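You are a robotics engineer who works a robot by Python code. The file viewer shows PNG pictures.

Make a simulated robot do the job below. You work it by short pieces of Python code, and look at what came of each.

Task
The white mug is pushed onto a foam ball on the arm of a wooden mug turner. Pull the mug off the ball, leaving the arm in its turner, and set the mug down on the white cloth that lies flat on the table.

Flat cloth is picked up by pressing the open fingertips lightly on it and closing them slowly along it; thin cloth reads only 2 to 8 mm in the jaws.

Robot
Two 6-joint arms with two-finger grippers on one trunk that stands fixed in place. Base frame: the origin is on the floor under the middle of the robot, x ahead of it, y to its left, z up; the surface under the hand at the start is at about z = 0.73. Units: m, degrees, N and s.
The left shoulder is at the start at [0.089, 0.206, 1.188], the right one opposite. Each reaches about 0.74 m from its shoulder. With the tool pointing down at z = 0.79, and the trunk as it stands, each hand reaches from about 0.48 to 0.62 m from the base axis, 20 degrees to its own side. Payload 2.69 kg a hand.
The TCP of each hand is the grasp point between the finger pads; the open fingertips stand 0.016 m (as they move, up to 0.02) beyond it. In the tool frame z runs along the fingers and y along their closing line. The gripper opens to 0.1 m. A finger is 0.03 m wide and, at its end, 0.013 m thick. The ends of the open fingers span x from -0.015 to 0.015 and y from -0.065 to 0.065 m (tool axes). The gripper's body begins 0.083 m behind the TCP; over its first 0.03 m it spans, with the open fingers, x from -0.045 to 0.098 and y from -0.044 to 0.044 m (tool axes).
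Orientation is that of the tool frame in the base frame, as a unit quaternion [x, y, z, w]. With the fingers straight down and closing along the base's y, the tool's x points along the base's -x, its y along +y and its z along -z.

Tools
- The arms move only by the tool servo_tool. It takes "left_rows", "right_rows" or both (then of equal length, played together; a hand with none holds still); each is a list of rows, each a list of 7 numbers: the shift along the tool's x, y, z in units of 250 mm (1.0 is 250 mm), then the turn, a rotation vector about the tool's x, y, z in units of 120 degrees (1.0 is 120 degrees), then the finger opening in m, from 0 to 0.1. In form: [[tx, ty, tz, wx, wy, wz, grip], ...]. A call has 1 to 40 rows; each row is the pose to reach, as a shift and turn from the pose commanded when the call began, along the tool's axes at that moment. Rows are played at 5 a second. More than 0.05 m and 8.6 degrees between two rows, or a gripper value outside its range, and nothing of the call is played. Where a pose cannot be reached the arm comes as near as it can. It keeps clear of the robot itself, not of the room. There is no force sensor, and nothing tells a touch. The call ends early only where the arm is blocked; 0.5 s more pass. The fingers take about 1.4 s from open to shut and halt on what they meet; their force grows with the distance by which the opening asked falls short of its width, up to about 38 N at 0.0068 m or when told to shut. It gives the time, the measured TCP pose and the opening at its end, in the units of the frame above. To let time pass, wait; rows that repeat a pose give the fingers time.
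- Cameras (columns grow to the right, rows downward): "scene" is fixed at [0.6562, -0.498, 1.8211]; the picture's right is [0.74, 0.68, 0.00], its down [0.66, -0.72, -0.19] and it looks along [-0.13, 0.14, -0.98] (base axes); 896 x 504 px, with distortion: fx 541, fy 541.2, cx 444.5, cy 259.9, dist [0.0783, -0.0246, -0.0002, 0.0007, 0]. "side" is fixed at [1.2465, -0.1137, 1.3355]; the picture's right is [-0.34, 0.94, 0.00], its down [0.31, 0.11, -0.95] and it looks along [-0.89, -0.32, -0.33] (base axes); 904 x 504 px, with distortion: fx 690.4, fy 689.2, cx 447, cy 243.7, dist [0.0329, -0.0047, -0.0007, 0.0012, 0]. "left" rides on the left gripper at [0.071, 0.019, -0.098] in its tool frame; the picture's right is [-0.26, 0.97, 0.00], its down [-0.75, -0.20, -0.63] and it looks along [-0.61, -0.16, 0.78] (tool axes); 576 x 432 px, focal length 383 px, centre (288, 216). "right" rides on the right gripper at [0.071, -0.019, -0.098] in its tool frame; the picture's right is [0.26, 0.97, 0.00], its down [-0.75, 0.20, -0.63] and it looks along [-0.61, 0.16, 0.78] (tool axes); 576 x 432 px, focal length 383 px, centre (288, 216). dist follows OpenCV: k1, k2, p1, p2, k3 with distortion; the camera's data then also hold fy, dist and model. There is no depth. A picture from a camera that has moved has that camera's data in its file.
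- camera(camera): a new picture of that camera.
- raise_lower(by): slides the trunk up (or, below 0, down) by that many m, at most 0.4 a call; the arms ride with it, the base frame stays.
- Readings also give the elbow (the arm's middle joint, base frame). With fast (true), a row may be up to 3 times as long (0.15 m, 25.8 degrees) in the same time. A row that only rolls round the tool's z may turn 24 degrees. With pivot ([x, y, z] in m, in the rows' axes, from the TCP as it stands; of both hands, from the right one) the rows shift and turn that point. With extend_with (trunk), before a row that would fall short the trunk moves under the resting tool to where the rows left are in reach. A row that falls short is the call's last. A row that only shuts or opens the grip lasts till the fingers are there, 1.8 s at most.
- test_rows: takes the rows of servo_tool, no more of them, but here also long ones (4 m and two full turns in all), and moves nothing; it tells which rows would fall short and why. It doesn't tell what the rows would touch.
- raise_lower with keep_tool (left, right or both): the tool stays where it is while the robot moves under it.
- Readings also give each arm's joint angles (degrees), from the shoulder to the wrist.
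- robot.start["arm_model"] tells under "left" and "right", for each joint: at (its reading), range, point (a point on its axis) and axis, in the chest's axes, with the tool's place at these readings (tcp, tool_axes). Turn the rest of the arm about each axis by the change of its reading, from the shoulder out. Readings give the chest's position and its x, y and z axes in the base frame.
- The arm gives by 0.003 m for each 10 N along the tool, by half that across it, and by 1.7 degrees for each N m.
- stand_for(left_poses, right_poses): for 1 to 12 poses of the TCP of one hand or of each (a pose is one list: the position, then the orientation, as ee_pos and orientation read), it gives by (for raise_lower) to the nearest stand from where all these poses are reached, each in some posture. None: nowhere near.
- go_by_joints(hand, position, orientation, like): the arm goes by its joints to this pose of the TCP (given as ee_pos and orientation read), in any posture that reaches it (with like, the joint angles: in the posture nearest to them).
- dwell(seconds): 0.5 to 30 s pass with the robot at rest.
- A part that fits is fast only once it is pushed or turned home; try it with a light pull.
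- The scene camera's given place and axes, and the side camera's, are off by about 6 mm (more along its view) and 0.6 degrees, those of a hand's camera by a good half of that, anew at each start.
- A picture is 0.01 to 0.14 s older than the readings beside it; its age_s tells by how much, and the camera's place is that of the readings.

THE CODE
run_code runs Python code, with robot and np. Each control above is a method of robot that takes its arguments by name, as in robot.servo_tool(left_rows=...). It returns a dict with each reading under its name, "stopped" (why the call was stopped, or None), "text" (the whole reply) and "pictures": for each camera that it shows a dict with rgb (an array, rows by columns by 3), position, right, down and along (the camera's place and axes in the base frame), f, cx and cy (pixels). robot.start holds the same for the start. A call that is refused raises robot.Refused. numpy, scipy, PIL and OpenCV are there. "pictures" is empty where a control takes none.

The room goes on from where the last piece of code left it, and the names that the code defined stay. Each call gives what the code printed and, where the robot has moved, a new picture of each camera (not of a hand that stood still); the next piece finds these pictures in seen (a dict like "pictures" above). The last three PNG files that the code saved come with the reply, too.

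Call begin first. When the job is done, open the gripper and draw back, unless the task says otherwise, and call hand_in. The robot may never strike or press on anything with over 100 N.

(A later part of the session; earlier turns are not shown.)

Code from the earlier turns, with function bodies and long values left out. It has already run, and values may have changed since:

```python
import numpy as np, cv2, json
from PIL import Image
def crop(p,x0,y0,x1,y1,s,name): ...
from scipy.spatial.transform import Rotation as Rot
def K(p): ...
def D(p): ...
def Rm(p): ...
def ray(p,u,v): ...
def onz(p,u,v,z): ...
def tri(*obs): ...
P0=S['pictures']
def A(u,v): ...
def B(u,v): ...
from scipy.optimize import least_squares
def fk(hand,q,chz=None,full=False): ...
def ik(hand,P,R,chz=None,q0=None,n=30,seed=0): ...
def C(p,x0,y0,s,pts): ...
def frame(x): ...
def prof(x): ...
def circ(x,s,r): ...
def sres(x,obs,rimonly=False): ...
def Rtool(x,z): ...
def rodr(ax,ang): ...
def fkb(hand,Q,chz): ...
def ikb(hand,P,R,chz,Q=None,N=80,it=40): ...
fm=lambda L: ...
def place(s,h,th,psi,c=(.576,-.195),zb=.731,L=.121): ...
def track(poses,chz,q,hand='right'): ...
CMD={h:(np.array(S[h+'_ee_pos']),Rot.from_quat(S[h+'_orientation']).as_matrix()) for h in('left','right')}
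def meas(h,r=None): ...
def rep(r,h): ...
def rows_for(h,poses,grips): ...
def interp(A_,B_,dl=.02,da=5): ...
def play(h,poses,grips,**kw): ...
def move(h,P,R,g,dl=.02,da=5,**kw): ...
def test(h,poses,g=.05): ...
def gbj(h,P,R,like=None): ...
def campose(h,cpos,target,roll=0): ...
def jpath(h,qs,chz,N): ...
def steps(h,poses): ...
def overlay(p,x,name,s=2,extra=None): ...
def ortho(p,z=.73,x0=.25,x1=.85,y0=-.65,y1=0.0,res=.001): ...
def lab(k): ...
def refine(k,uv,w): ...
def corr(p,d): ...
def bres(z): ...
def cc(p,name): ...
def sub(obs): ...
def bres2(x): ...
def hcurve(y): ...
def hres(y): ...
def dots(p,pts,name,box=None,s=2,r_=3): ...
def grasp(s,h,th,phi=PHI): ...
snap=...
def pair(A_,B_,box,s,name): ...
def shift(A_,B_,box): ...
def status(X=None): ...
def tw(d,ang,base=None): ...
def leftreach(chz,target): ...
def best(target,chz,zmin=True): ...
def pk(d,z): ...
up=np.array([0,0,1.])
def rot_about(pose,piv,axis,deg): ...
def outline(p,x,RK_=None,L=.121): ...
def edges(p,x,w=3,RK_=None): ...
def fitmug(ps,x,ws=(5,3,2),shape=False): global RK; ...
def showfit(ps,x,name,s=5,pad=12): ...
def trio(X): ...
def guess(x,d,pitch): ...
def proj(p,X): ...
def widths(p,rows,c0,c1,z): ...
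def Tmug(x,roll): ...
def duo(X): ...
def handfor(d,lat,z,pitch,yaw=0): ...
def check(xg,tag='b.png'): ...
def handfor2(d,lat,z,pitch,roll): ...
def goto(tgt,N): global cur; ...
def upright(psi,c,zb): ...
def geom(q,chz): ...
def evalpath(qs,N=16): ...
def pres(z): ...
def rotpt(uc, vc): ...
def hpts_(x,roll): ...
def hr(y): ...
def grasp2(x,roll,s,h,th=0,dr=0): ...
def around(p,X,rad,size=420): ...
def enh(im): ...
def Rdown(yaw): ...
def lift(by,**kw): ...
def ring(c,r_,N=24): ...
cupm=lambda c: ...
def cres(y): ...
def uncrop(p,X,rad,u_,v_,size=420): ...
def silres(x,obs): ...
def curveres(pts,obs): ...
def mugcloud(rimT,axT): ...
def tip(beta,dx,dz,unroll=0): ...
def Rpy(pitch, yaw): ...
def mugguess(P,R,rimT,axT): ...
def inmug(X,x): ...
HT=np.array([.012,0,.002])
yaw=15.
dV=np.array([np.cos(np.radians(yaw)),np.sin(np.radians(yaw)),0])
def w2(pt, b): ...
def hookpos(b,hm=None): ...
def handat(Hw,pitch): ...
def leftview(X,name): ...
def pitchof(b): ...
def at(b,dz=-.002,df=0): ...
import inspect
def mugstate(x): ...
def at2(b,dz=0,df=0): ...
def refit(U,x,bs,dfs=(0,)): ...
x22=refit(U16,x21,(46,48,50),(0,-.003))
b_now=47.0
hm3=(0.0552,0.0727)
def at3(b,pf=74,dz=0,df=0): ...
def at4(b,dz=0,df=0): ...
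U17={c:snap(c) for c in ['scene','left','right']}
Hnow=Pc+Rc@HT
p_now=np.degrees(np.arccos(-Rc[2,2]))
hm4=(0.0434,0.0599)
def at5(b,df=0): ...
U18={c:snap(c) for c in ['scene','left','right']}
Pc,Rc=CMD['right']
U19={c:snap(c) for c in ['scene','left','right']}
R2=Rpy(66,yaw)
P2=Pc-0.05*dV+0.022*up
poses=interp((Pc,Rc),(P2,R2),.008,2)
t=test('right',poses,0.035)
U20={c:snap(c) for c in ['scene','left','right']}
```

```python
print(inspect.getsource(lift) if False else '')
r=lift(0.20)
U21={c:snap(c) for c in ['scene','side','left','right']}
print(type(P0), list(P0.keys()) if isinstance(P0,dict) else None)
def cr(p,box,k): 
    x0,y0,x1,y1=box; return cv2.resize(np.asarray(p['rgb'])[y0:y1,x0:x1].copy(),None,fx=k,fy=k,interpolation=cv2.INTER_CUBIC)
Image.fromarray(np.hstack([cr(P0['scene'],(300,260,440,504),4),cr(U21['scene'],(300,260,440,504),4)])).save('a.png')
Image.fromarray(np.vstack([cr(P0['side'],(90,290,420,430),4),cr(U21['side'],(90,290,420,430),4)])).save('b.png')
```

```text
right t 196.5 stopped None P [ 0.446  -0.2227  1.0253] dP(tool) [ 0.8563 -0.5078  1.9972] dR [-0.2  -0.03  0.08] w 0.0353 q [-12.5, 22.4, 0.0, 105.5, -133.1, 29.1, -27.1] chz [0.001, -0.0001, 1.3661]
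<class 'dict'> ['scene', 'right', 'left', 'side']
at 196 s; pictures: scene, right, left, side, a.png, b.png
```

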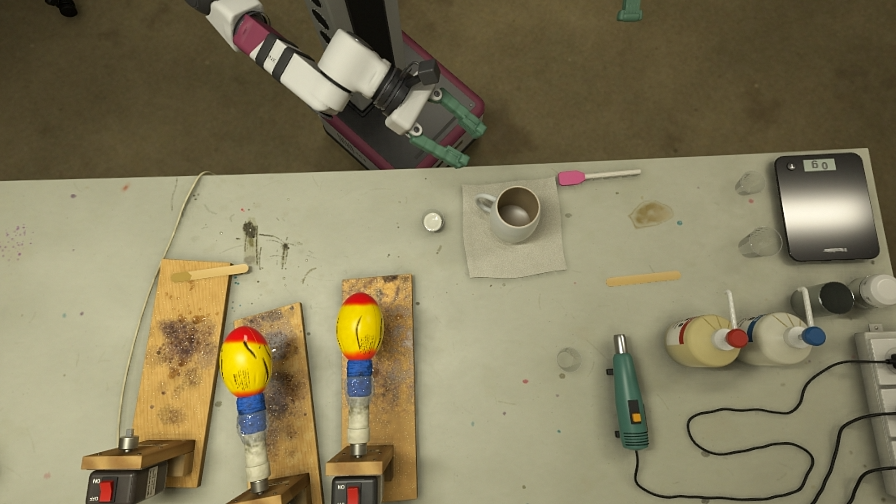

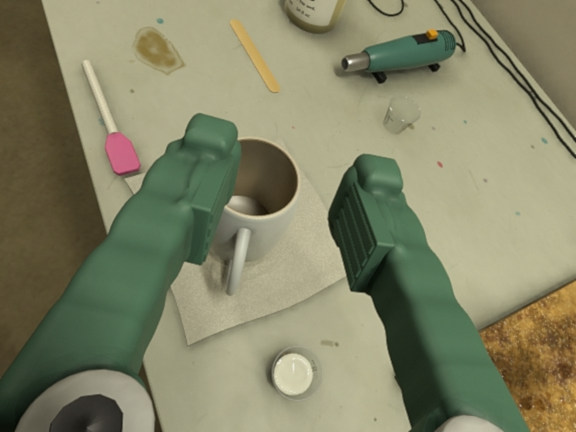

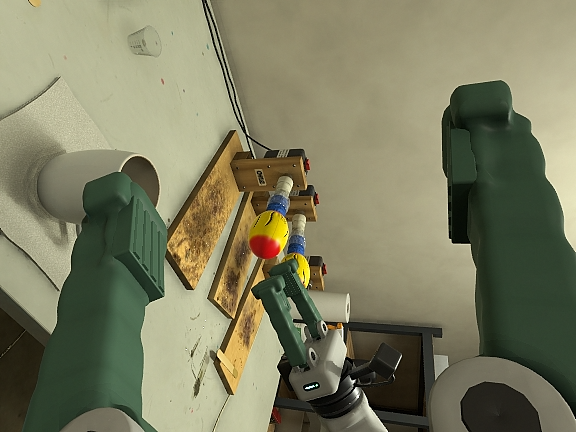

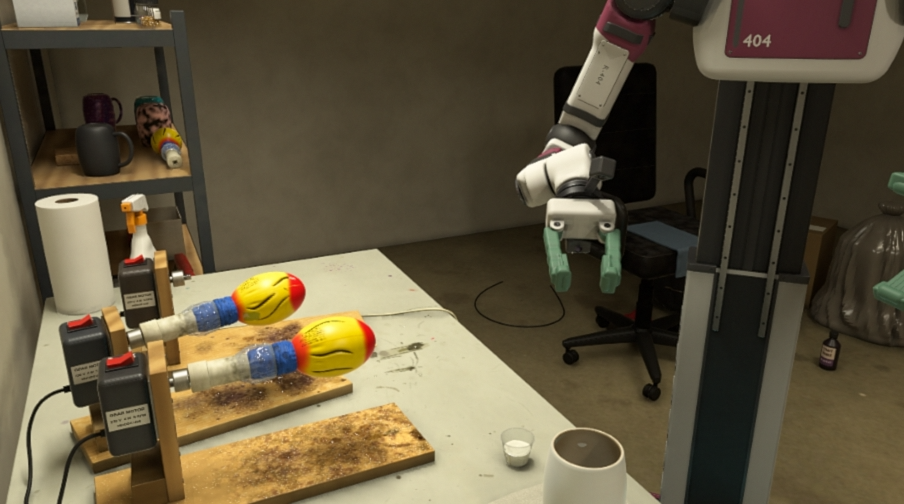

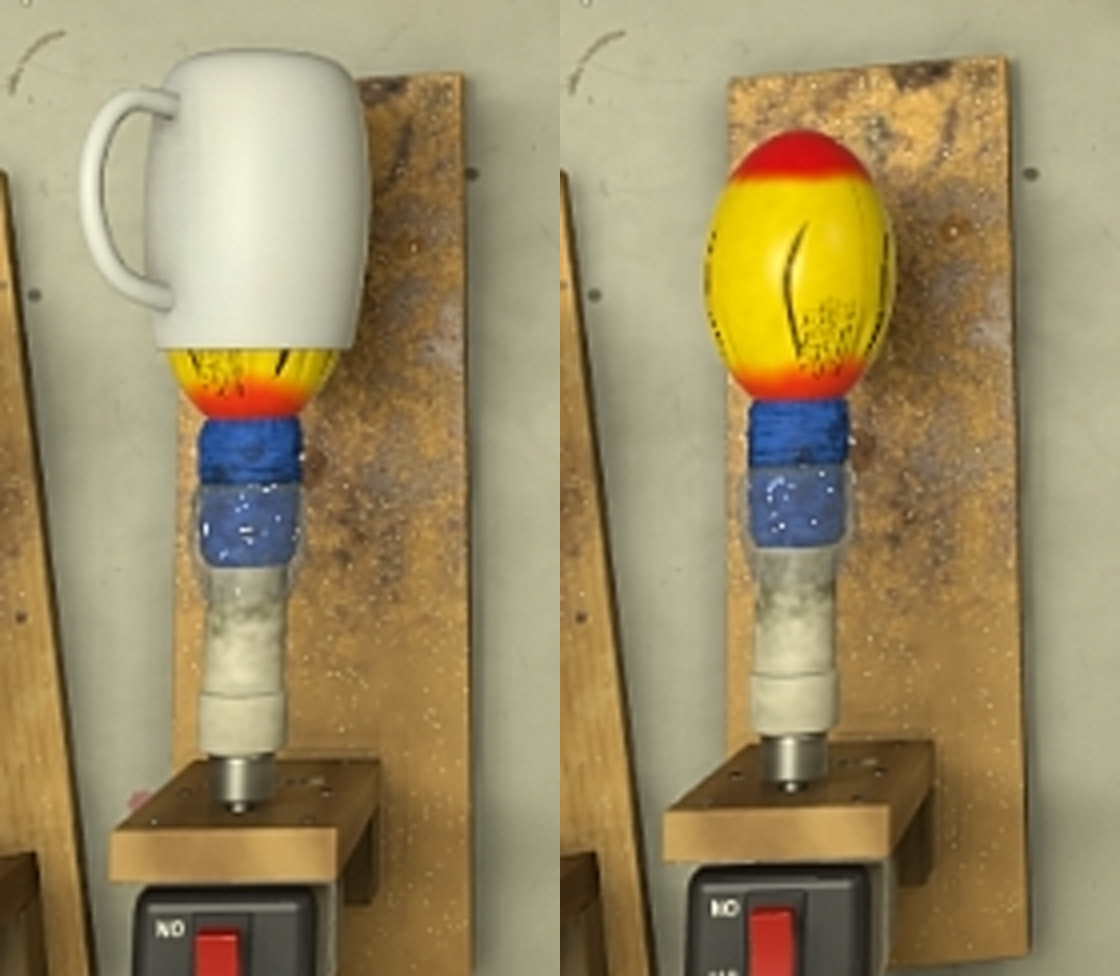

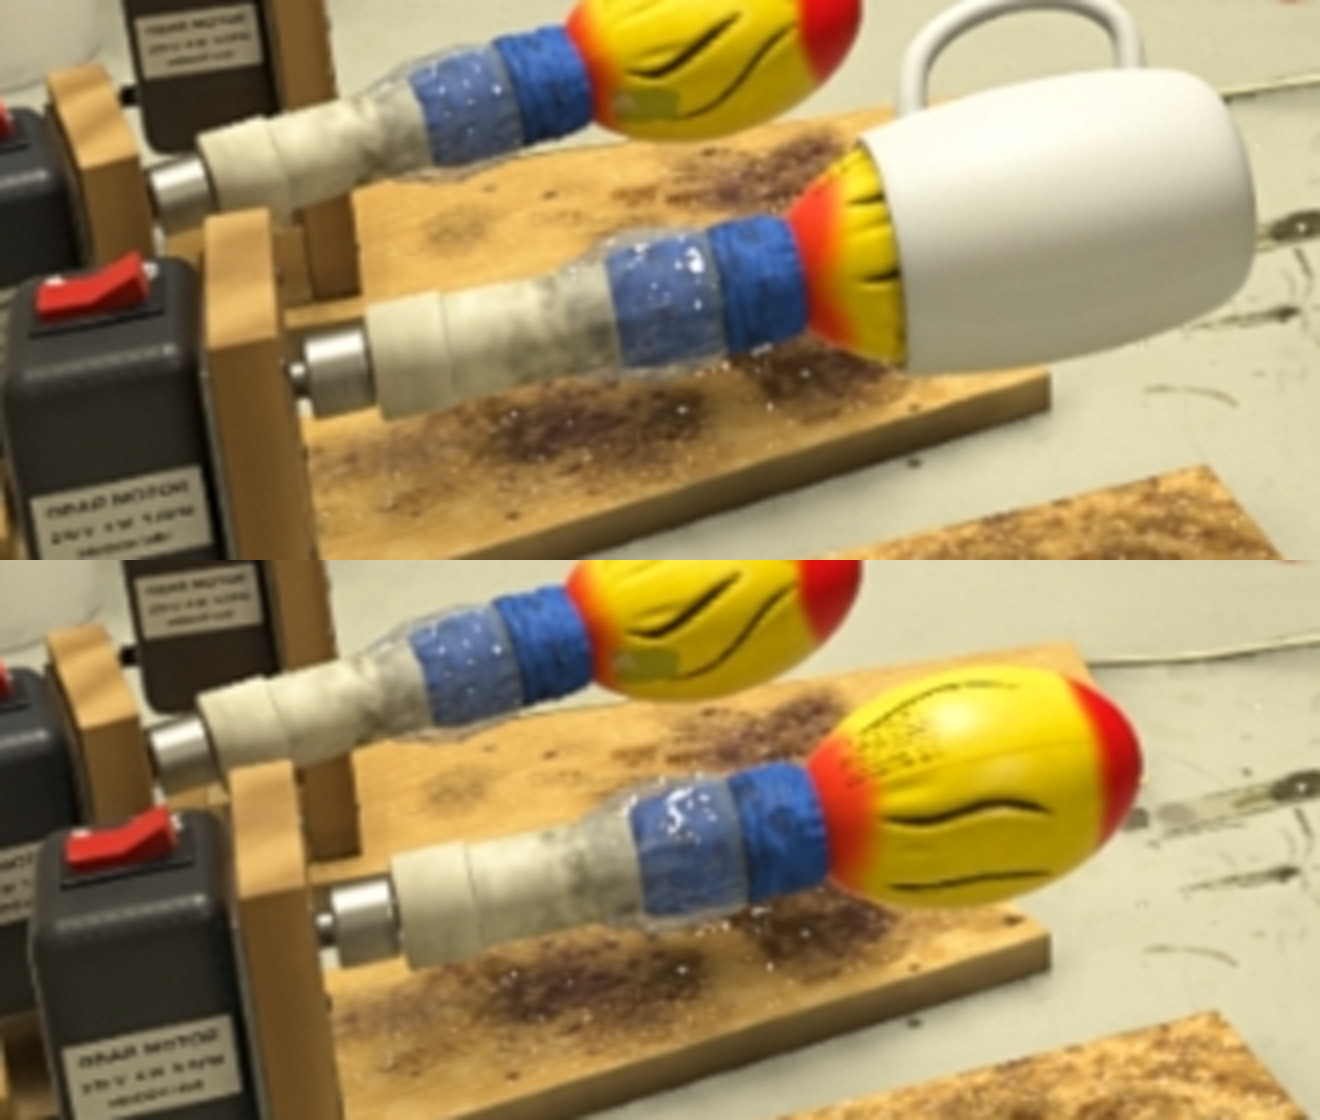

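```python
sc,sd=U21['scene'],U21['side']
# ball tip and neck from the two fixed cameras
tipb,e1=tri((sc,300+(806-560)/4-.4,260+129/4-.4),(sd,90+1142/4-.4,290+(762-560)/4-.4))
neck,e2=tri((sc,300+(798-560)/4-.4,260+400/4-.4),(sd,90+818/4-.4,290+(820-560)/4-.4))
hub,e3=tri((sc,300+(794-560)/4-.4,260+735/4-.4),(sd,90+397/4-.4,290+(910-560)/4-.4))
print(tipb,e1,neck,e2,hub,e3)
aa=(tipb-hub); aa/=np.linalg.norm(aa); print(aa,np.degrees(np.arctan2(-aa[1],-aa[0])))
ax=np.array([-0.688,0.726,0.0]); ax/=np.linalg.norm(ax); yb=np.degrees(np.arctan2(-ax[1],-ax[0]))
Cb=np.array([0.505,-0.540,0.90])
def Rball(roll): return Rpy(90,yb)@Rot.from_euler('z',roll,degrees=True).as_matrix()
nn=np.array([-0.725,-0.688,0]); print('x tilt toward n for +20 roll',Rball(20)[:,0]@nn)
q0=np.array([-12.5, 22.4, 105.5, -133.1, 29.1, -27.1])
for chz in (1.15,1.2,1.25,1.3,1.366):
    Pp=Cb+.13*ax
    path=interp((CMD['right'][0]+[0,0,chz-1.366],CMD['right'][1]),(Pp,Rball(0)),.02,4)
    T=track(path,chz,q0); q=T[-1][0]
    T2=track([(Cb+d*ax,Rball(0)) for d in (.13,.1,.05,0)],chz,q)
    print(chz,'min|j6| on way',round(min(abs(t[0][4]) for t in T),1),max(t[1] for t in T))
    for q,e in T2: print('   ',np.round(q,1),round(e,4))
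```

```text
[ 0.4674 -0.5015  0.8974] [0.0002, 0.0002] [ 0.5453 -0.5838  0.8994] [0.0013, 0.0013] [ 0.6375 -0.6782  0.8978] [0.0019, 0.0019]
[-0.6937  0.7203 -0.0016] -46.07666233004419
x tilt toward n for +20 roll 0.34184370551972304
1.15 min|j6| on way 26.1 0.2763789443919562
    [ -15.5   48.5  144.  -164.    83.2   68. ] 0.2764
    [ -11.9   49.7  137.1 -164.    79.7   69.9] 0.2664
    [  -5.6   50.9  124.5 -164.    72.4   72. ] 0.2515
    [   1.3   51.1  110.5 -164.    63.5   73. ] 0.2385
1.2 min|j6| on way 24.3 0.3017315089101116
    [ -18.    40.8  138.2 -164.    73.1   67.8] 0.3017
    [ -13.8   42.6  131.4 -164.    70.8   69.9] 0.2911
    [  -6.8   44.6  118.9 -164.    65.    72.5] 0.2755
    [   0.9   45.7  104.6 -164.    56.9   74.4] 0.2621
1.25 min|j6| on way 22.0 0.3210293205733882
    [ -18.7   34.3  130.2 -164.    62.9   69.5] 0.321
    [ -14.2   36.7  123.7 -164.    61.6   71.5] 0.3107
    [  -6.5   39.3  111.2 -164.    56.9   74.4] 0.2956
    [   1.9   41.1   96.2 -164.    49.4   77.1] 0.2829
1.3 min|j6| on way 18.7 0.33650140448198085
    [ -17.6   29.7  120.2 -164.    53.5   73.2] 0.3365
    [ -12.9   32.1  113.8 -164.    52.7   75. ] 0.3271
    [  -4.7   35.2  101.  -164.    48.5   78.1] 0.3134
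    [   4.8   37.5   84.  -164.    40.4   81.8] 0.3017
1.366 min|j6| on way 12.7 0.16835572268741605
    [   7.1   14.4   24.3 -124.7  -59.3  -15.9] 0.0
    [  19.8   17.2    2.  -129.7  -64.1   -3.5] 0.0146
    [  24.2   21.5    2.  -131.5  -58.1   -0.9] 0.0707
    [  27.2   25.6    2.  -133.   -50.5    0.1] 0.0778
at 196 s; pictures: none, as the robot has not moved
```

```python
ax=np.array([-0.6937,0.7203,0.0]); ax/=np.linalg.norm(ax); yb=np.degrees(np.arctan2(-ax[1],-ax[0]))
Cb=(tipb+neck)/2; print(Cb)
for j in robot.start['arm_model']['right']['joints'] if 'joints' in robot.start['arm_model']['right'] else [robot.start['arm_model']['right']]: print(j)
rng=np.random.default_rng(0)
for chz in (1.1,1.15,1.2,1.25):
    sols=[]
    for k in range(30):
        s=np.array([rng.uniform(-40,40),rng.uniform(0,60),rng.uniform(30,130),rng.uniform(-160,160),rng.uniform(-90,90),rng.uniform(-160,160)])
        q,e=ikb('right',Cb+.01*ax,Rball(0),chz,s,it=100)
        if e<1e-3 and not any(np.abs(q-s_).max()<3 for s_ in sols): sols.append(q)
    print(chz)
    for q in sols:
        T=track([(Cb+d*ax,Rball(0)) for d in (.04,.07,.1,.13)],chz,q)
        print('  ',np.round(q,0),'->',np.round(T[-1][0],0),round(max(t[1] for t in T),4))
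```

```text
[ 0.5064 -0.5426  0.8984]
{'at': [17.34, 119.34, 0.0, 128.79, -56.28, 85.45, -141.82], 'range': [[-66.0, 170.0], [-23.0, 147.0], [0.0, 0.0], [2.0, 144.0], [-164.0, 164.0], [-115.0, 115.0], [-172.0, 172.0]], 'point': [[0.0698, -0.1478, 0.0001], [0.0755, -0.2118, 0.0009], [0.0701, -0.2872, 0.0424], [0.0837, -0.4609, 0.1471], [0.1578, -0.4317, 0.1564], [0.248, -0.2883, 0.1437], [0.248, -0.2883, 0.0887]], 'axis': [[0.0, -0.9553, 0.2957], [-0.9545, -0.0882, -0.2849], [0.0, 0.0, 0.0], [-0.2916, 0.477, 0.8291], [0.7833, 0.6165, -0.0792], [-0.6185, 0.7858, -0.0001], [0.0001, -0.0001, -1.0]], 'slides': [False, False, False, False, False, False, False], 'tcp': [0.248, -0.2883, -0.0613], 'tool_axes': [[-1.0, -0.0004, -0.0001], [-0.0004, 1.0, -0.0001], [0.0001, -0.0001, -1.0]]}
1.1
   [  5.  33.  85. -56. -45. -91.] -> [  -9.   17.  111.  -63.  -50. -104.] 0.0
   [  4.  49. 105. 149.  60.  75.] -> [-10.  40. 133. 141.  73.  66.] 0.0
1.15
   [  5.  30.  74. -70. -40. -75.] -> [-11.  16.  99. -75. -45. -88.] 0.0
   [  3.  42.  98. 139.  53.  79.] -> [-13.  30. 124. 131.  61.  70.] 0.0
1.2
   [  6.  29.  61. -86. -38. -57.] -> [-11.  16.  87. -88. -44. -71.] 0.0
   [  4.  35.  88. 127.  46.  86.] -> [-13.  23. 115. 121.  53.  77.] 0.0
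1.25
   [  7.  29.  76. 112.  42.  99.] -> [-11.  17. 103. 108.  47.  88.] 0.0
   [  10.   27.   44. -103.  -40.  -37.] -> [  -9.   16.   74. -100.  -45.  -54.] 0.0
at 196 s; pictures: none, as the robot has not moved
```

```python
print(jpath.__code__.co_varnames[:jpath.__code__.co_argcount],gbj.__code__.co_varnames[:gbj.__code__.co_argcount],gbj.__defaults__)
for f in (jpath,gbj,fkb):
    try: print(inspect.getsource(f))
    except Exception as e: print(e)
Pp=Cb+.13*ax+[0,0,.166]
qp,e=ikb('right',Pp,Rball(-20),1.366,np.array([-11,16,87,-88,-44,-71.]),it=100); print(qp,e)
for t in np.linspace(0,1,9):
    out=fkb('right',q0+(qp-q0)*t,1.366); print(np.round(out[0],3), np.round(out[1][...,2],2) if np.ndim(out[1])>=2 else '')
```

```text
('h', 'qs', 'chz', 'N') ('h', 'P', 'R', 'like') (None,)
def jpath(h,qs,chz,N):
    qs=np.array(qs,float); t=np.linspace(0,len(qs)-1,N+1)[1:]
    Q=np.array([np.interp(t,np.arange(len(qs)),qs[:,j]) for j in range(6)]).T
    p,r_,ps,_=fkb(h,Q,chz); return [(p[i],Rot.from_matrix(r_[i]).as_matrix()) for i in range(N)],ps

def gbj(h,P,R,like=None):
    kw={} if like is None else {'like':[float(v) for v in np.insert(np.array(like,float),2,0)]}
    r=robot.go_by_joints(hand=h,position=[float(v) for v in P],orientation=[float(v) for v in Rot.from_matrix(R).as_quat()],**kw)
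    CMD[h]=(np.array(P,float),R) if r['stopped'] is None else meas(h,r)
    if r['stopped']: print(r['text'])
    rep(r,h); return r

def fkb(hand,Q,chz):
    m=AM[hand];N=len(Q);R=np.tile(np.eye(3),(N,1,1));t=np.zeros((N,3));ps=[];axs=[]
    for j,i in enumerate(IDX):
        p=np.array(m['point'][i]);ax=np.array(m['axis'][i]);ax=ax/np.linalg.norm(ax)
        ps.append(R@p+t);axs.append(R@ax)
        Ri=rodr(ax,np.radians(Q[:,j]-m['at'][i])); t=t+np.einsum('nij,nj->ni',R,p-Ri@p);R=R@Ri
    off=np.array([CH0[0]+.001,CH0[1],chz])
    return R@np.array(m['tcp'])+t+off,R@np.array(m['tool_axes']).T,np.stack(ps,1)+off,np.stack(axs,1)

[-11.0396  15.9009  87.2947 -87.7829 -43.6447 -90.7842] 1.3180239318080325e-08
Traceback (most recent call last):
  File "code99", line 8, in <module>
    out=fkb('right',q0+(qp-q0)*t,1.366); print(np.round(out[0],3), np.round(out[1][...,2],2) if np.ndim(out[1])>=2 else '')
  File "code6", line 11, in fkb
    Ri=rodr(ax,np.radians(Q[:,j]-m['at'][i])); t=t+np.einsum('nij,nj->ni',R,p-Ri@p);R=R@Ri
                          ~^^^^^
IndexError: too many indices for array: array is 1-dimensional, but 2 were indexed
at 196 s; pictures: none, as the robot has not moved
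```

```python
path,ps_=jpath('right',[q0,qp],1.366,8)
for P,R in path: print(np.round(P,3),np.round(R[:,2],2))
if min(P[2] for P,R in path)>0.99:
    r=gbj('right',Pp,Rball(-20),like=qp)
    r=play('right',[CMD['right']]*3,0.1)
```

```text
[ 0.459 -0.234  1.047] [ 0.94  0.2  -0.28]
[ 0.468 -0.252  1.066] [ 0.98  0.12 -0.17]
[ 0.474 -0.278  1.08 ] [ 1.    0.01 -0.08]
[ 0.475 -0.31   1.09 ] [ 0.99 -0.12 -0.01]
[ 0.47  -0.344  1.093] [ 0.96 -0.27  0.03]
[ 0.458 -0.381  1.089] [ 0.9  -0.43  0.05]
[ 0.44  -0.416  1.08 ] [ 0.81 -0.58  0.04]
[ 0.416 -0.449  1.064] [ 0.69 -0.72  0.  ]
right t 198.6 stopped None P [ 0.4164 -0.4492  1.064 ] dP(tool) [-0.3589 -0.153   0.2938] dR [-0.04  0.11 -0.05] w 0.0353 q [-11.1, 16.0, 0.0, 87.2, -88.0, -43.6, -90.4] chz [0.0005, 0.0001, 1.3662]
right t 200.3 stopped None P [ 0.4163 -0.4487  1.0641] dP(tool) [-0.1709 -0.377  -0.1357] dR [ 0.01  0.04 -0.07] w 0.1002 q [-11.1, 15.9, 0.0, 87.3, -87.9, -43.7, -90.6] chz [0.0006, -0.0, 1.3662]
at 200 s; pictures: scene, right, side
```

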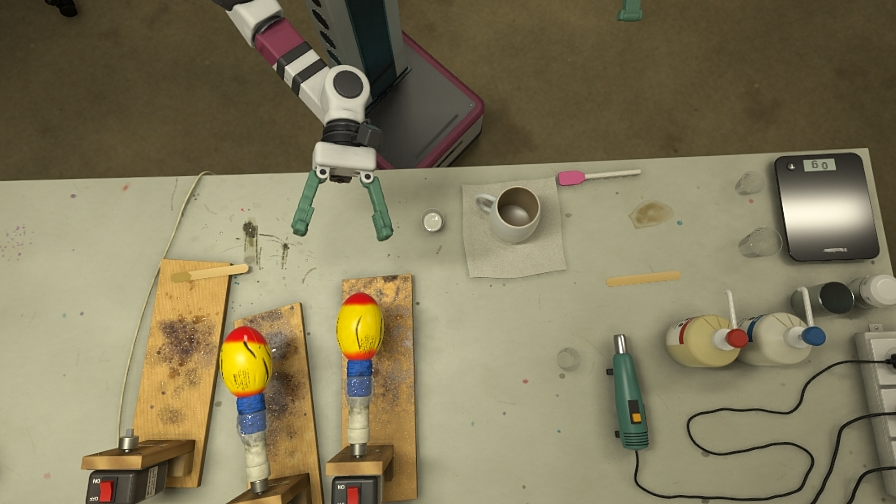

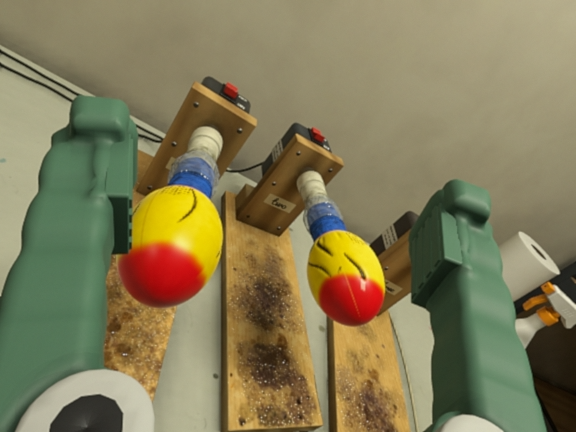

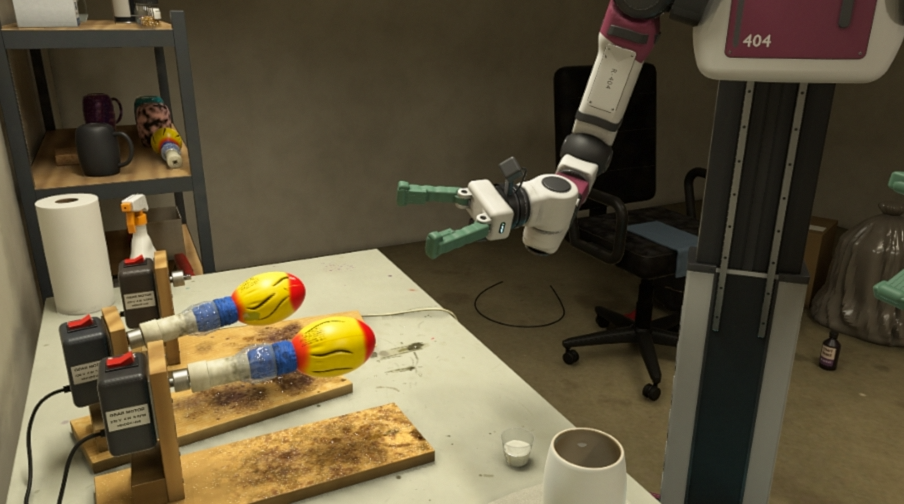

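```python
V1=snap('right')
r=lift(-0.166)
V2=snap('right'); U22={c:snap(c) for c in ['scene','side','left']}
def ballmask(p,C,rad=.075):
    im=np.asarray(p['rgb']); hsv=cv2.cvtColor(im,cv2.COLOR_RGB2HSV)
    m=((hsv[...,1]>185)&((hsv[...,0]<35)|(hsv[...,0]>170))&(hsv[...,2]>70)).astype(np.uint8)
    m=cv2.morphologyEx(m,cv2.MORPH_OPEN,np.ones((3,3),np.uint8))
    n,lb=cv2.connectedComponents(m); u,v=proj(p,C)[0].round().astype(int)
    win=lb[v-6:v+7,u-6:u+7]; k=np.bincount(win[win>0]).argmax()
    cs,_=cv2.findContours((lb==k).astype(np.uint8),cv2.RETR_EXTERNAL,cv2.CHAIN_APPROX_NONE)
    return max(cs,key=len)[:,0,:].astype(float)
views=[V1,V2,U22['scene'],U22['side']]
CS=[ballmask(p,Cb) for p in views]
def ellres(z,p,c):
    C=z[:3]; A=np.outer(ax,ax)/z[3]+(np.eye(3)-np.outer(ax,ax))/z[4]; out=[]
    for u,v in c[::3]:
        o,d=ray(p,u,v); o2=A@(o-C); d2=A@d; d2/=np.linalg.norm(d2)
        out.append((np.linalg.norm(o2-(o2@d2)*d2)-1)*z[4]*1000+.5*np.linalg.norm(o-C)/p['f']*1000)
    return np.array(out)
for idx in ([0,1],[2,3],[0,1,2,3]):
    s=least_squares(lambda z:np.concatenate([ellres(z,views[i],CS[i]) for i in idx]),np.r_[Cb,.058,.04],loss='cauchy',f_scale=.7,x_scale=.01)
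    print(idx,s.x,np.median(np.abs(s.fun)))
zb=s.x
im=np.asarray(V2['rgb']).copy()
for u,v in CS[1][::3]: cv2.circle(im,(int(u),int(v)),1,(0,255,255),-1)
Image.fromarray(im).resize((1152,864)).save('a.png')
```

```text
right t 202.8 stopped None P [ 0.4166 -0.4484  0.8999] dP(tool) [ 1.6656 -0.16   -0.1437] dR [ 0.01  0.04 -0.07] w 0.1002 q [-10.9, 15.9, 0.0, 86.8, -88.3, -43.6, -90.1] chz [0.0001, 0.0001, 1.2031]
[0, 1] [ 0.5075 -0.5459  0.8962  0.0568  0.0396] 0.7128219004809414
[2, 3] [ 0.5072 -0.5462  0.8983  0.0591  0.038 ] 0.805095383667632
[0, 1, 2, 3] [ 0.5066 -0.5451  0.8975  0.0579  0.0387] 0.876587484767197
at 203 s; pictures: scene, right, left, side, a.png
```

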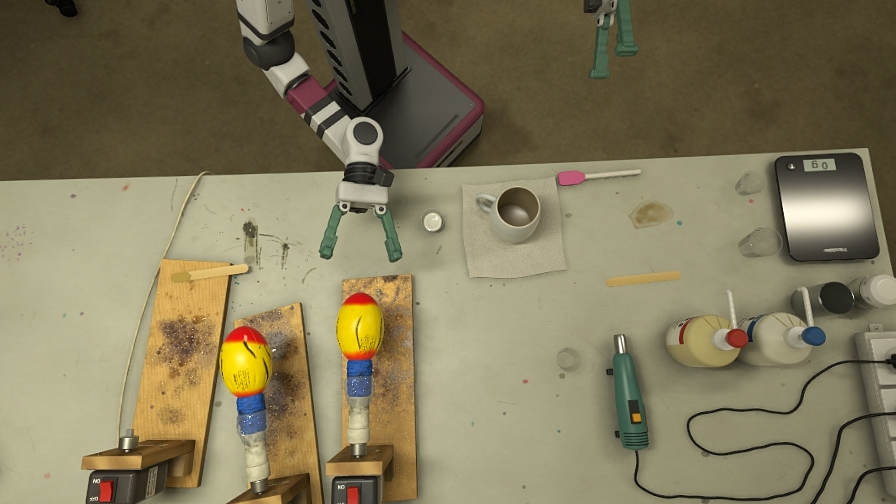

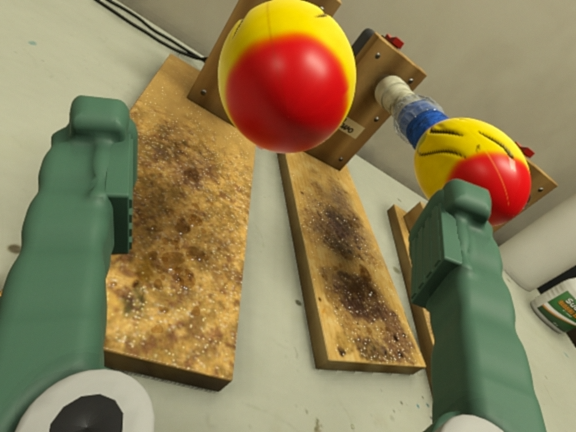

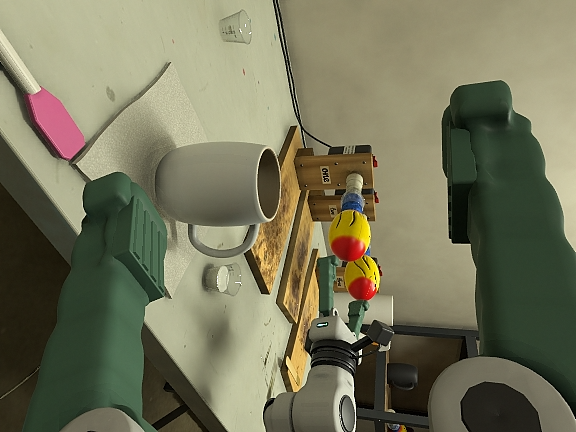

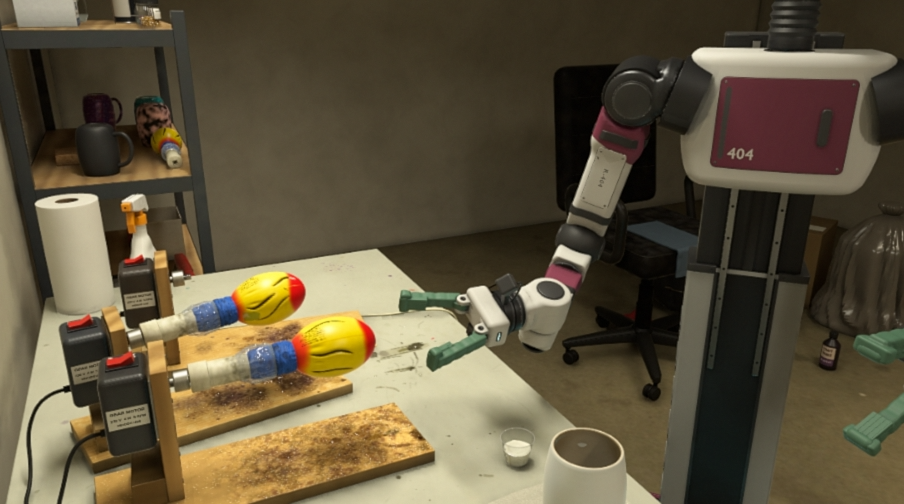

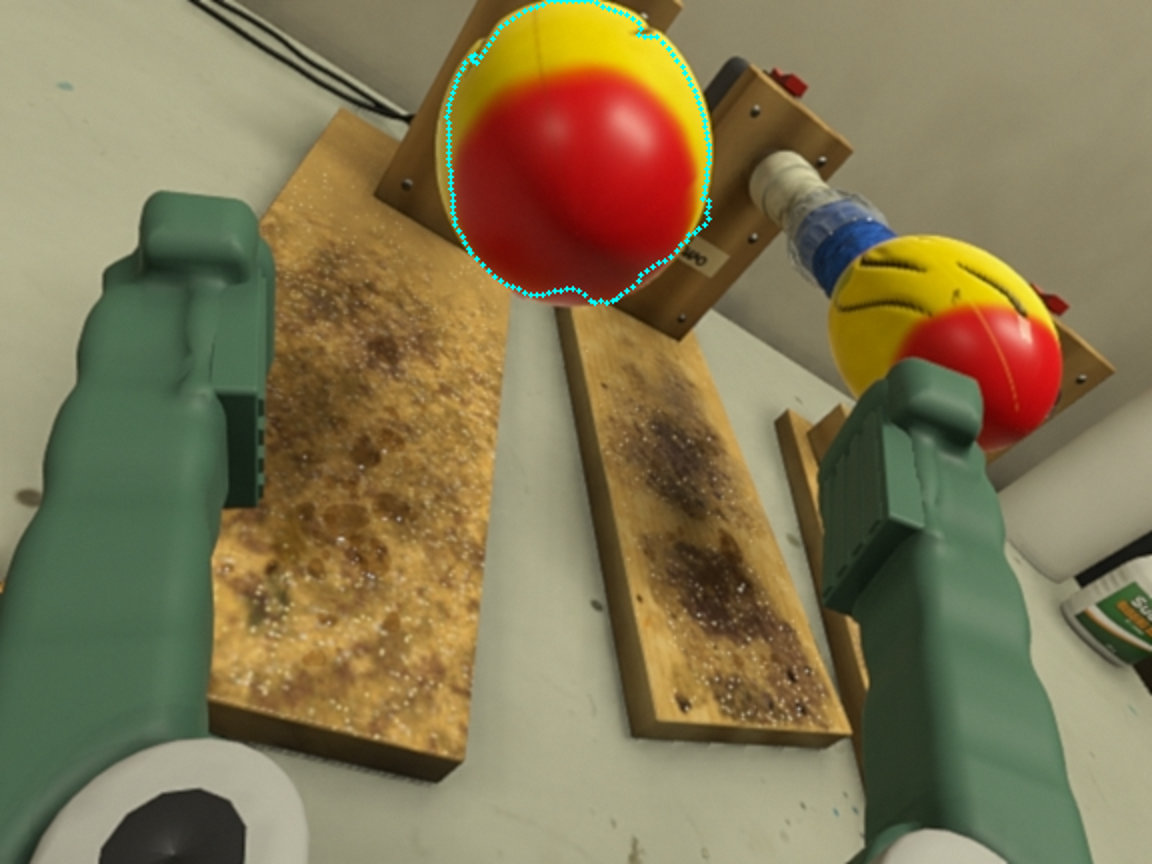

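```python
Cb=np.array([0.5075,-0.545,0.8972]); Pg=Cb+.002*ax
poses=interp(CMD['right'],(Cb+.10*ax,Rball(-20)),.015,4)+interp((Cb+.10*ax,Rball(-20)),(Pg,Rball(-20)),.012,4)+[(Pg,Rball(-20))]*2
t=test('right',poses+[(Pg,Rball(k)) for k in range(-15,26,5)],0.1); print(t)
if 'fall short' not in t:
    r=play('right',poses,0.1)
    r=play('right',[CMD['right']]*3,0.09)
U23={c:snap(c) for c in ['scene','side','left','right']}
Image.fromarray(cr(U23['scene'],(300,240,440,420),6)).save('a.png')
Image.fromarray(np.asarray(U23['right']['rgb'])).resize((1152,864),Image.BICUBIC).save('b.png')
```

```text
every row is in reach
right t 205.7 stopped None P [ 0.5076 -0.5444  0.8966] dP(tool) [-0.3968 -0.664   1.6372] dR [-0.03  0.05  0.1 ] w 0.1002 q [8.0, 29.7, 0.0, 56.6, -88.9, -37.3, -73.1] chz [0.0004, 0.0, 1.2031]
right t 206.9 stopped None P [ 0.5075 -0.5444  0.8966] dP(tool) [-0.4215 -0.5963  1.5678] dR [-0.03  0.05  0.1 ] w 0.0901 q [8.0, 29.7, 0.0, 56.6, -88.9, -37.3, -73.1] chz [0.0003, 0.0, 1.2031]
at 207 s; pictures: scene, right, side, a.png, b.png
```

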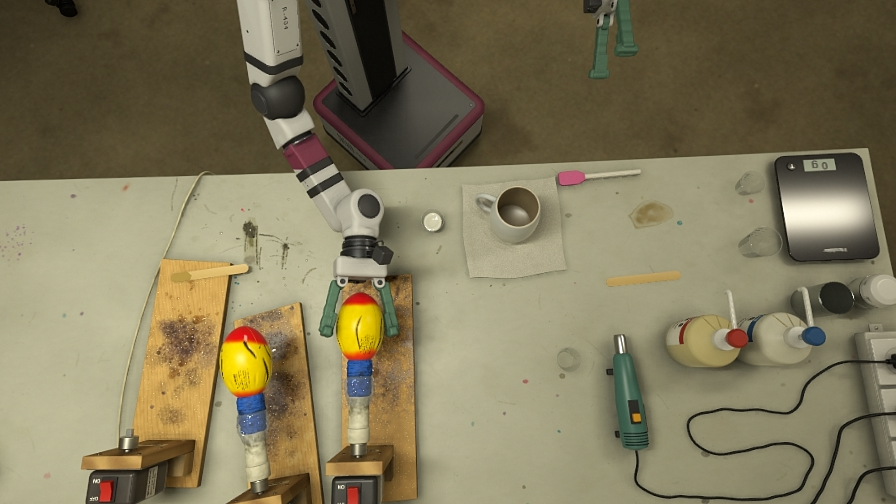

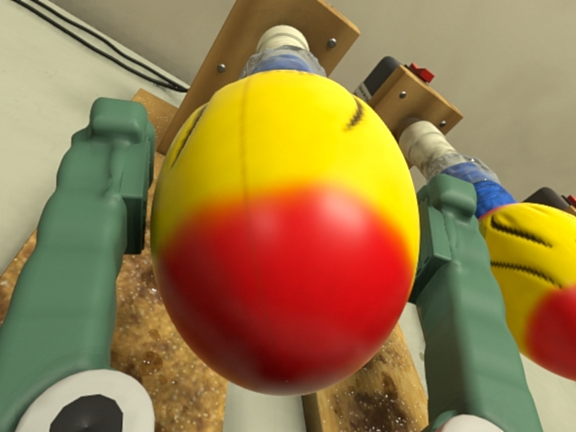

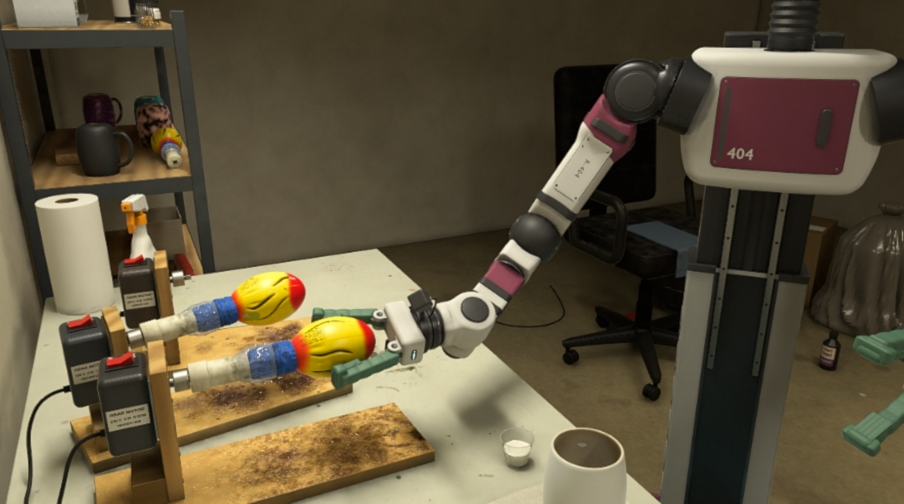

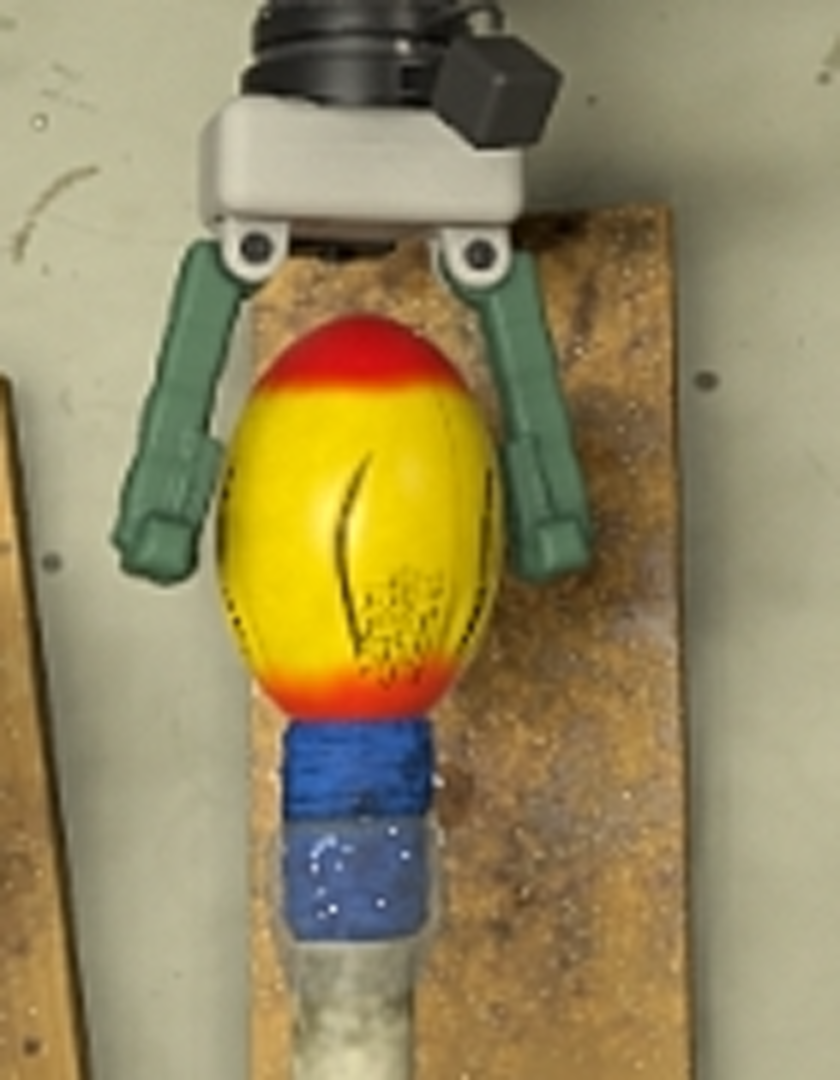

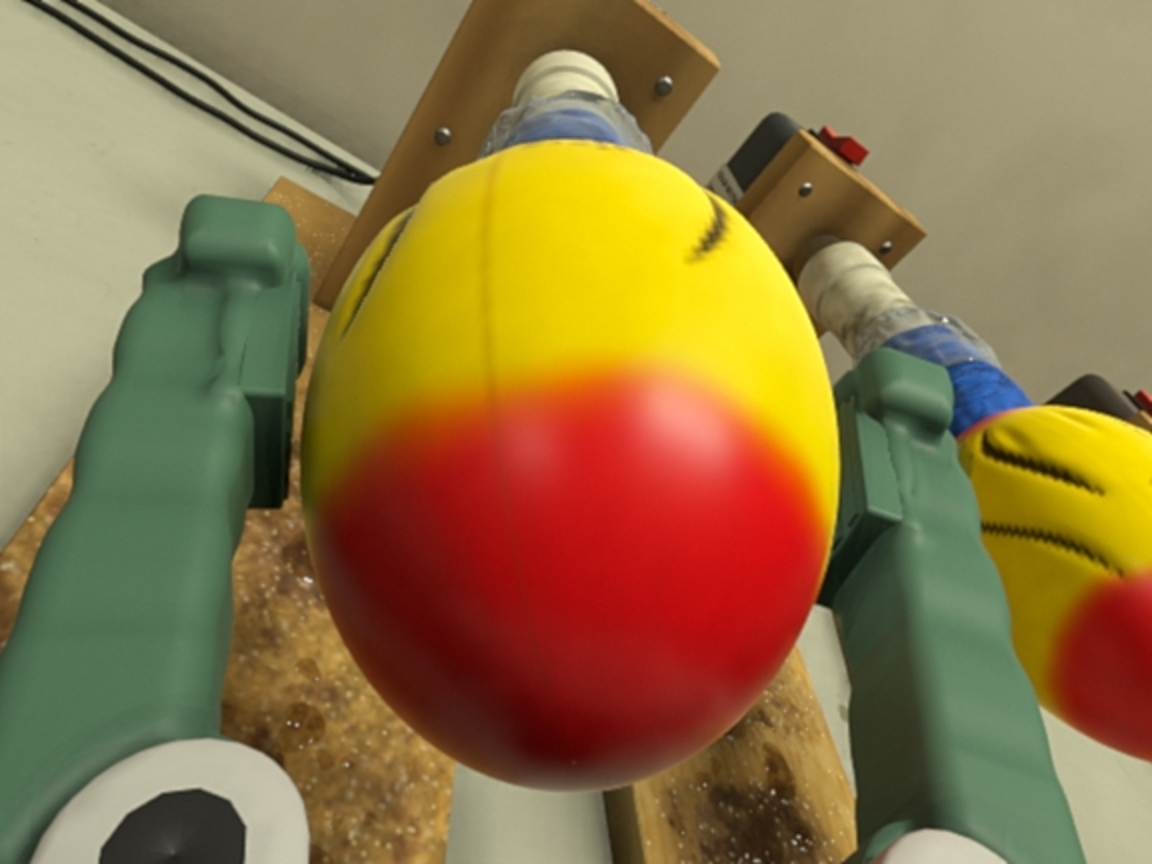

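```python
for g in (.0865,.083,.0795,.076):
    r=play('right',[CMD['right']]*3,g)
    w=[v for k,v in r.items() if k.startswith('right') and ('open' in k or 'grip' in k or 'width' in k)]
    print(g,w)
    if w[0]-g>0.0008: break
gB=g
U24={c:snap(c) for c in ['scene','side','left','right']}
Image.fromarray(np.hstack([cr(U23['scene'],(300,240,440,504),4),cr(U24['scene'],(300,240,440,504),4)])).save('a.png')
```

```text
right t 207.9 stopped None P [ 0.5077 -0.5446  0.8962] dP(tool) [-0.7955 -0.7381  1.8506] dR [ 0.02 -0.02  0.08] w 0.0866 q [8.0, 29.7, 0.0, 56.5, -89.0, -37.2, -72.9] chz [0.0003, 0.0, 1.2031]
0.0865 [0.0866]
right t 208.9 stopped None P [ 0.5076 -0.5439  0.8969] dP(tool) [ 0.0037 -0.8873  1.2771] dR [ 0.02 -0.02  0.08] w 0.083 q [7.9, 29.7, 0.0, 56.8, -88.7, -37.3, -73.3] chz [0.0003, 0.0, 1.2031]
0.083 [0.083]
right t 209.9 stopped None P [ 0.5077 -0.5439  0.8964] dP(tool) [-0.4415 -1.126   1.3464] dR [ 0.02 -0.02  0.08] w 0.08 q [8.0, 29.7, 0.0, 56.7, -88.8, -37.3, -73.2] chz [0.0004, 0.0, 1.2031]
0.0795 [0.08]
right t 211.1 stopped None P [ 0.5077 -0.544   0.8963] dP(tool) [-0.5592 -1.095   1.4185] dR [ 0.02 -0.02  0.08] w 0.0791 q [8.0, 29.7, 0.0, 56.6, -88.8, -37.2, -73.1] chz [0.0003, 0.0001, 1.2031]
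0.076 [0.0791]
at 211 s; pictures: scene, right, side, a.png
```

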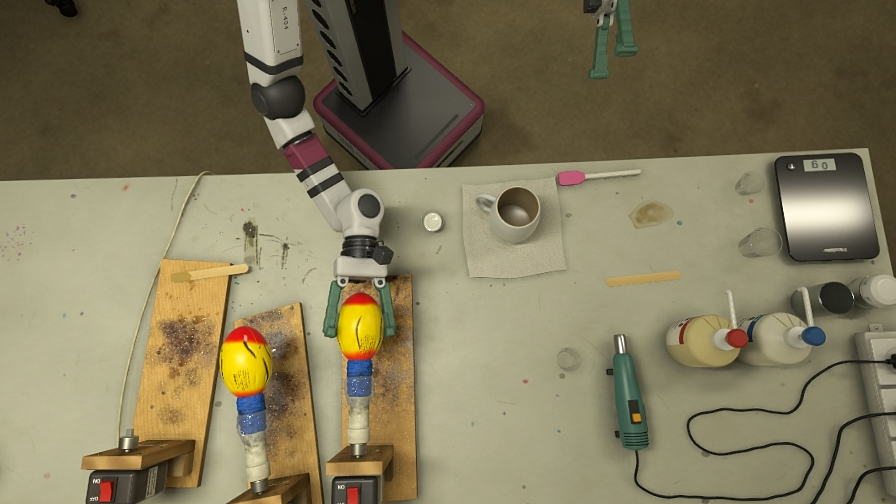

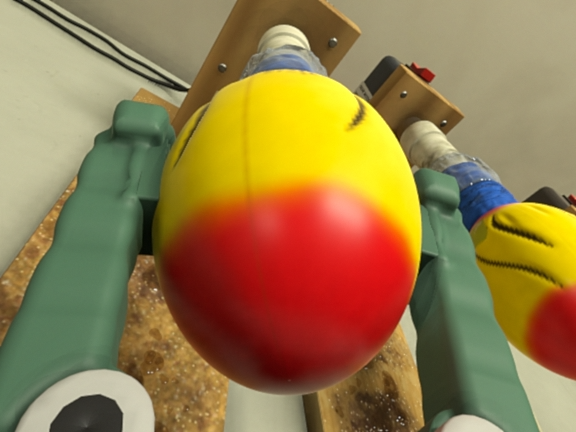

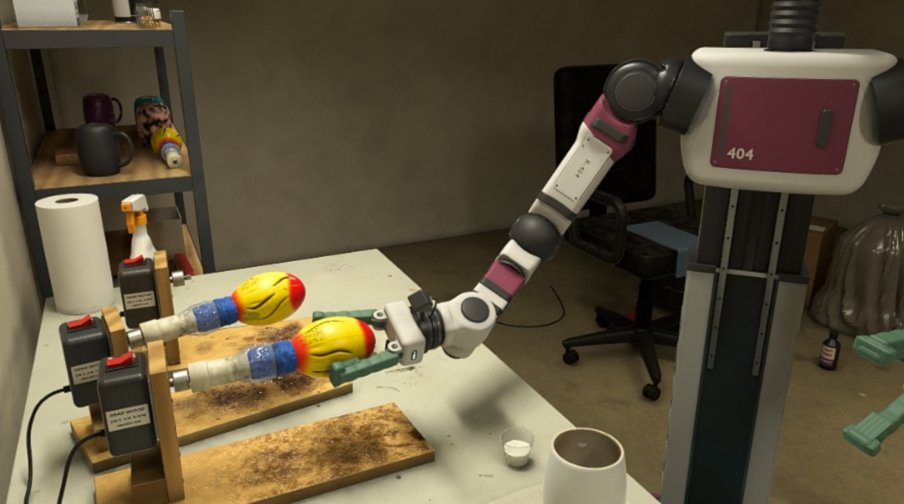

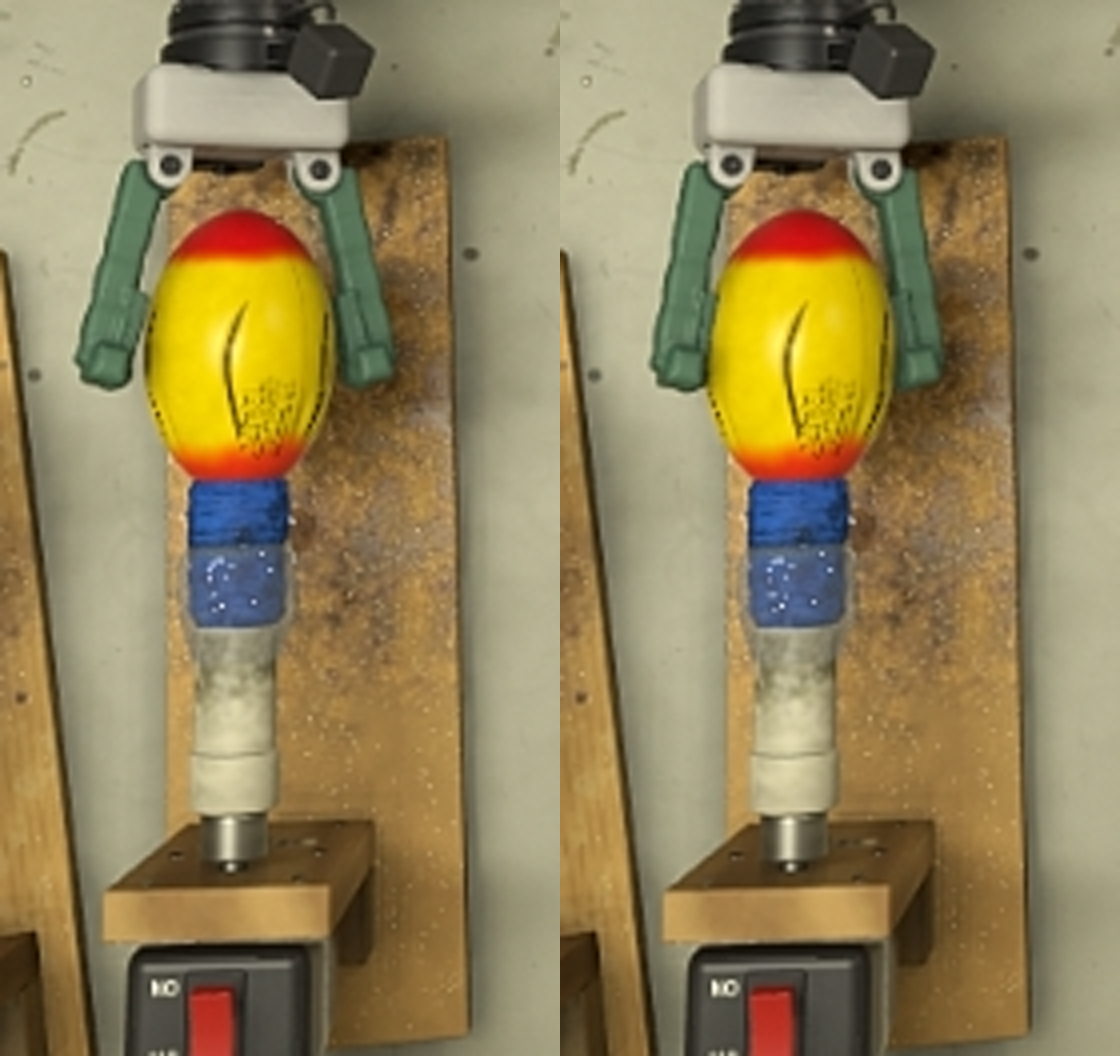

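```python
r=play('right',[(Pg,Rball(k)) for k in np.arange(-18.5,-4.9,1.5)],gB)
U25={c:snap(c) for c in ['scene','side','left','right']}
Image.fromarray(np.hstack([cr(P0['scene'],(300,240,440,504),4),cr(U24['scene'],(300,240,440,504),4),cr(U25['scene'],(300,240,440,504),4)])).save('a.png')
Image.fromarray(np.vstack([cr(U24['side'],(90,290,460,500),3),cr(U25['side'],(90,290,460,500),3)])).save('b.png')
```

```text
right t 213.4 stopped None P [ 0.5076 -0.5441  0.8962] dP(tool) [-0.9355 -0.7808  1.4211] dR [-0.45  0.09 -0.24] w 0.0791 q [8.1, 29.5, 0.0, 56.5, -88.8, -37.7, -58.6] chz [0.0005, 0.0, 1.2031]
at 213 s; pictures: scene, right, side, a.png, b.png
```

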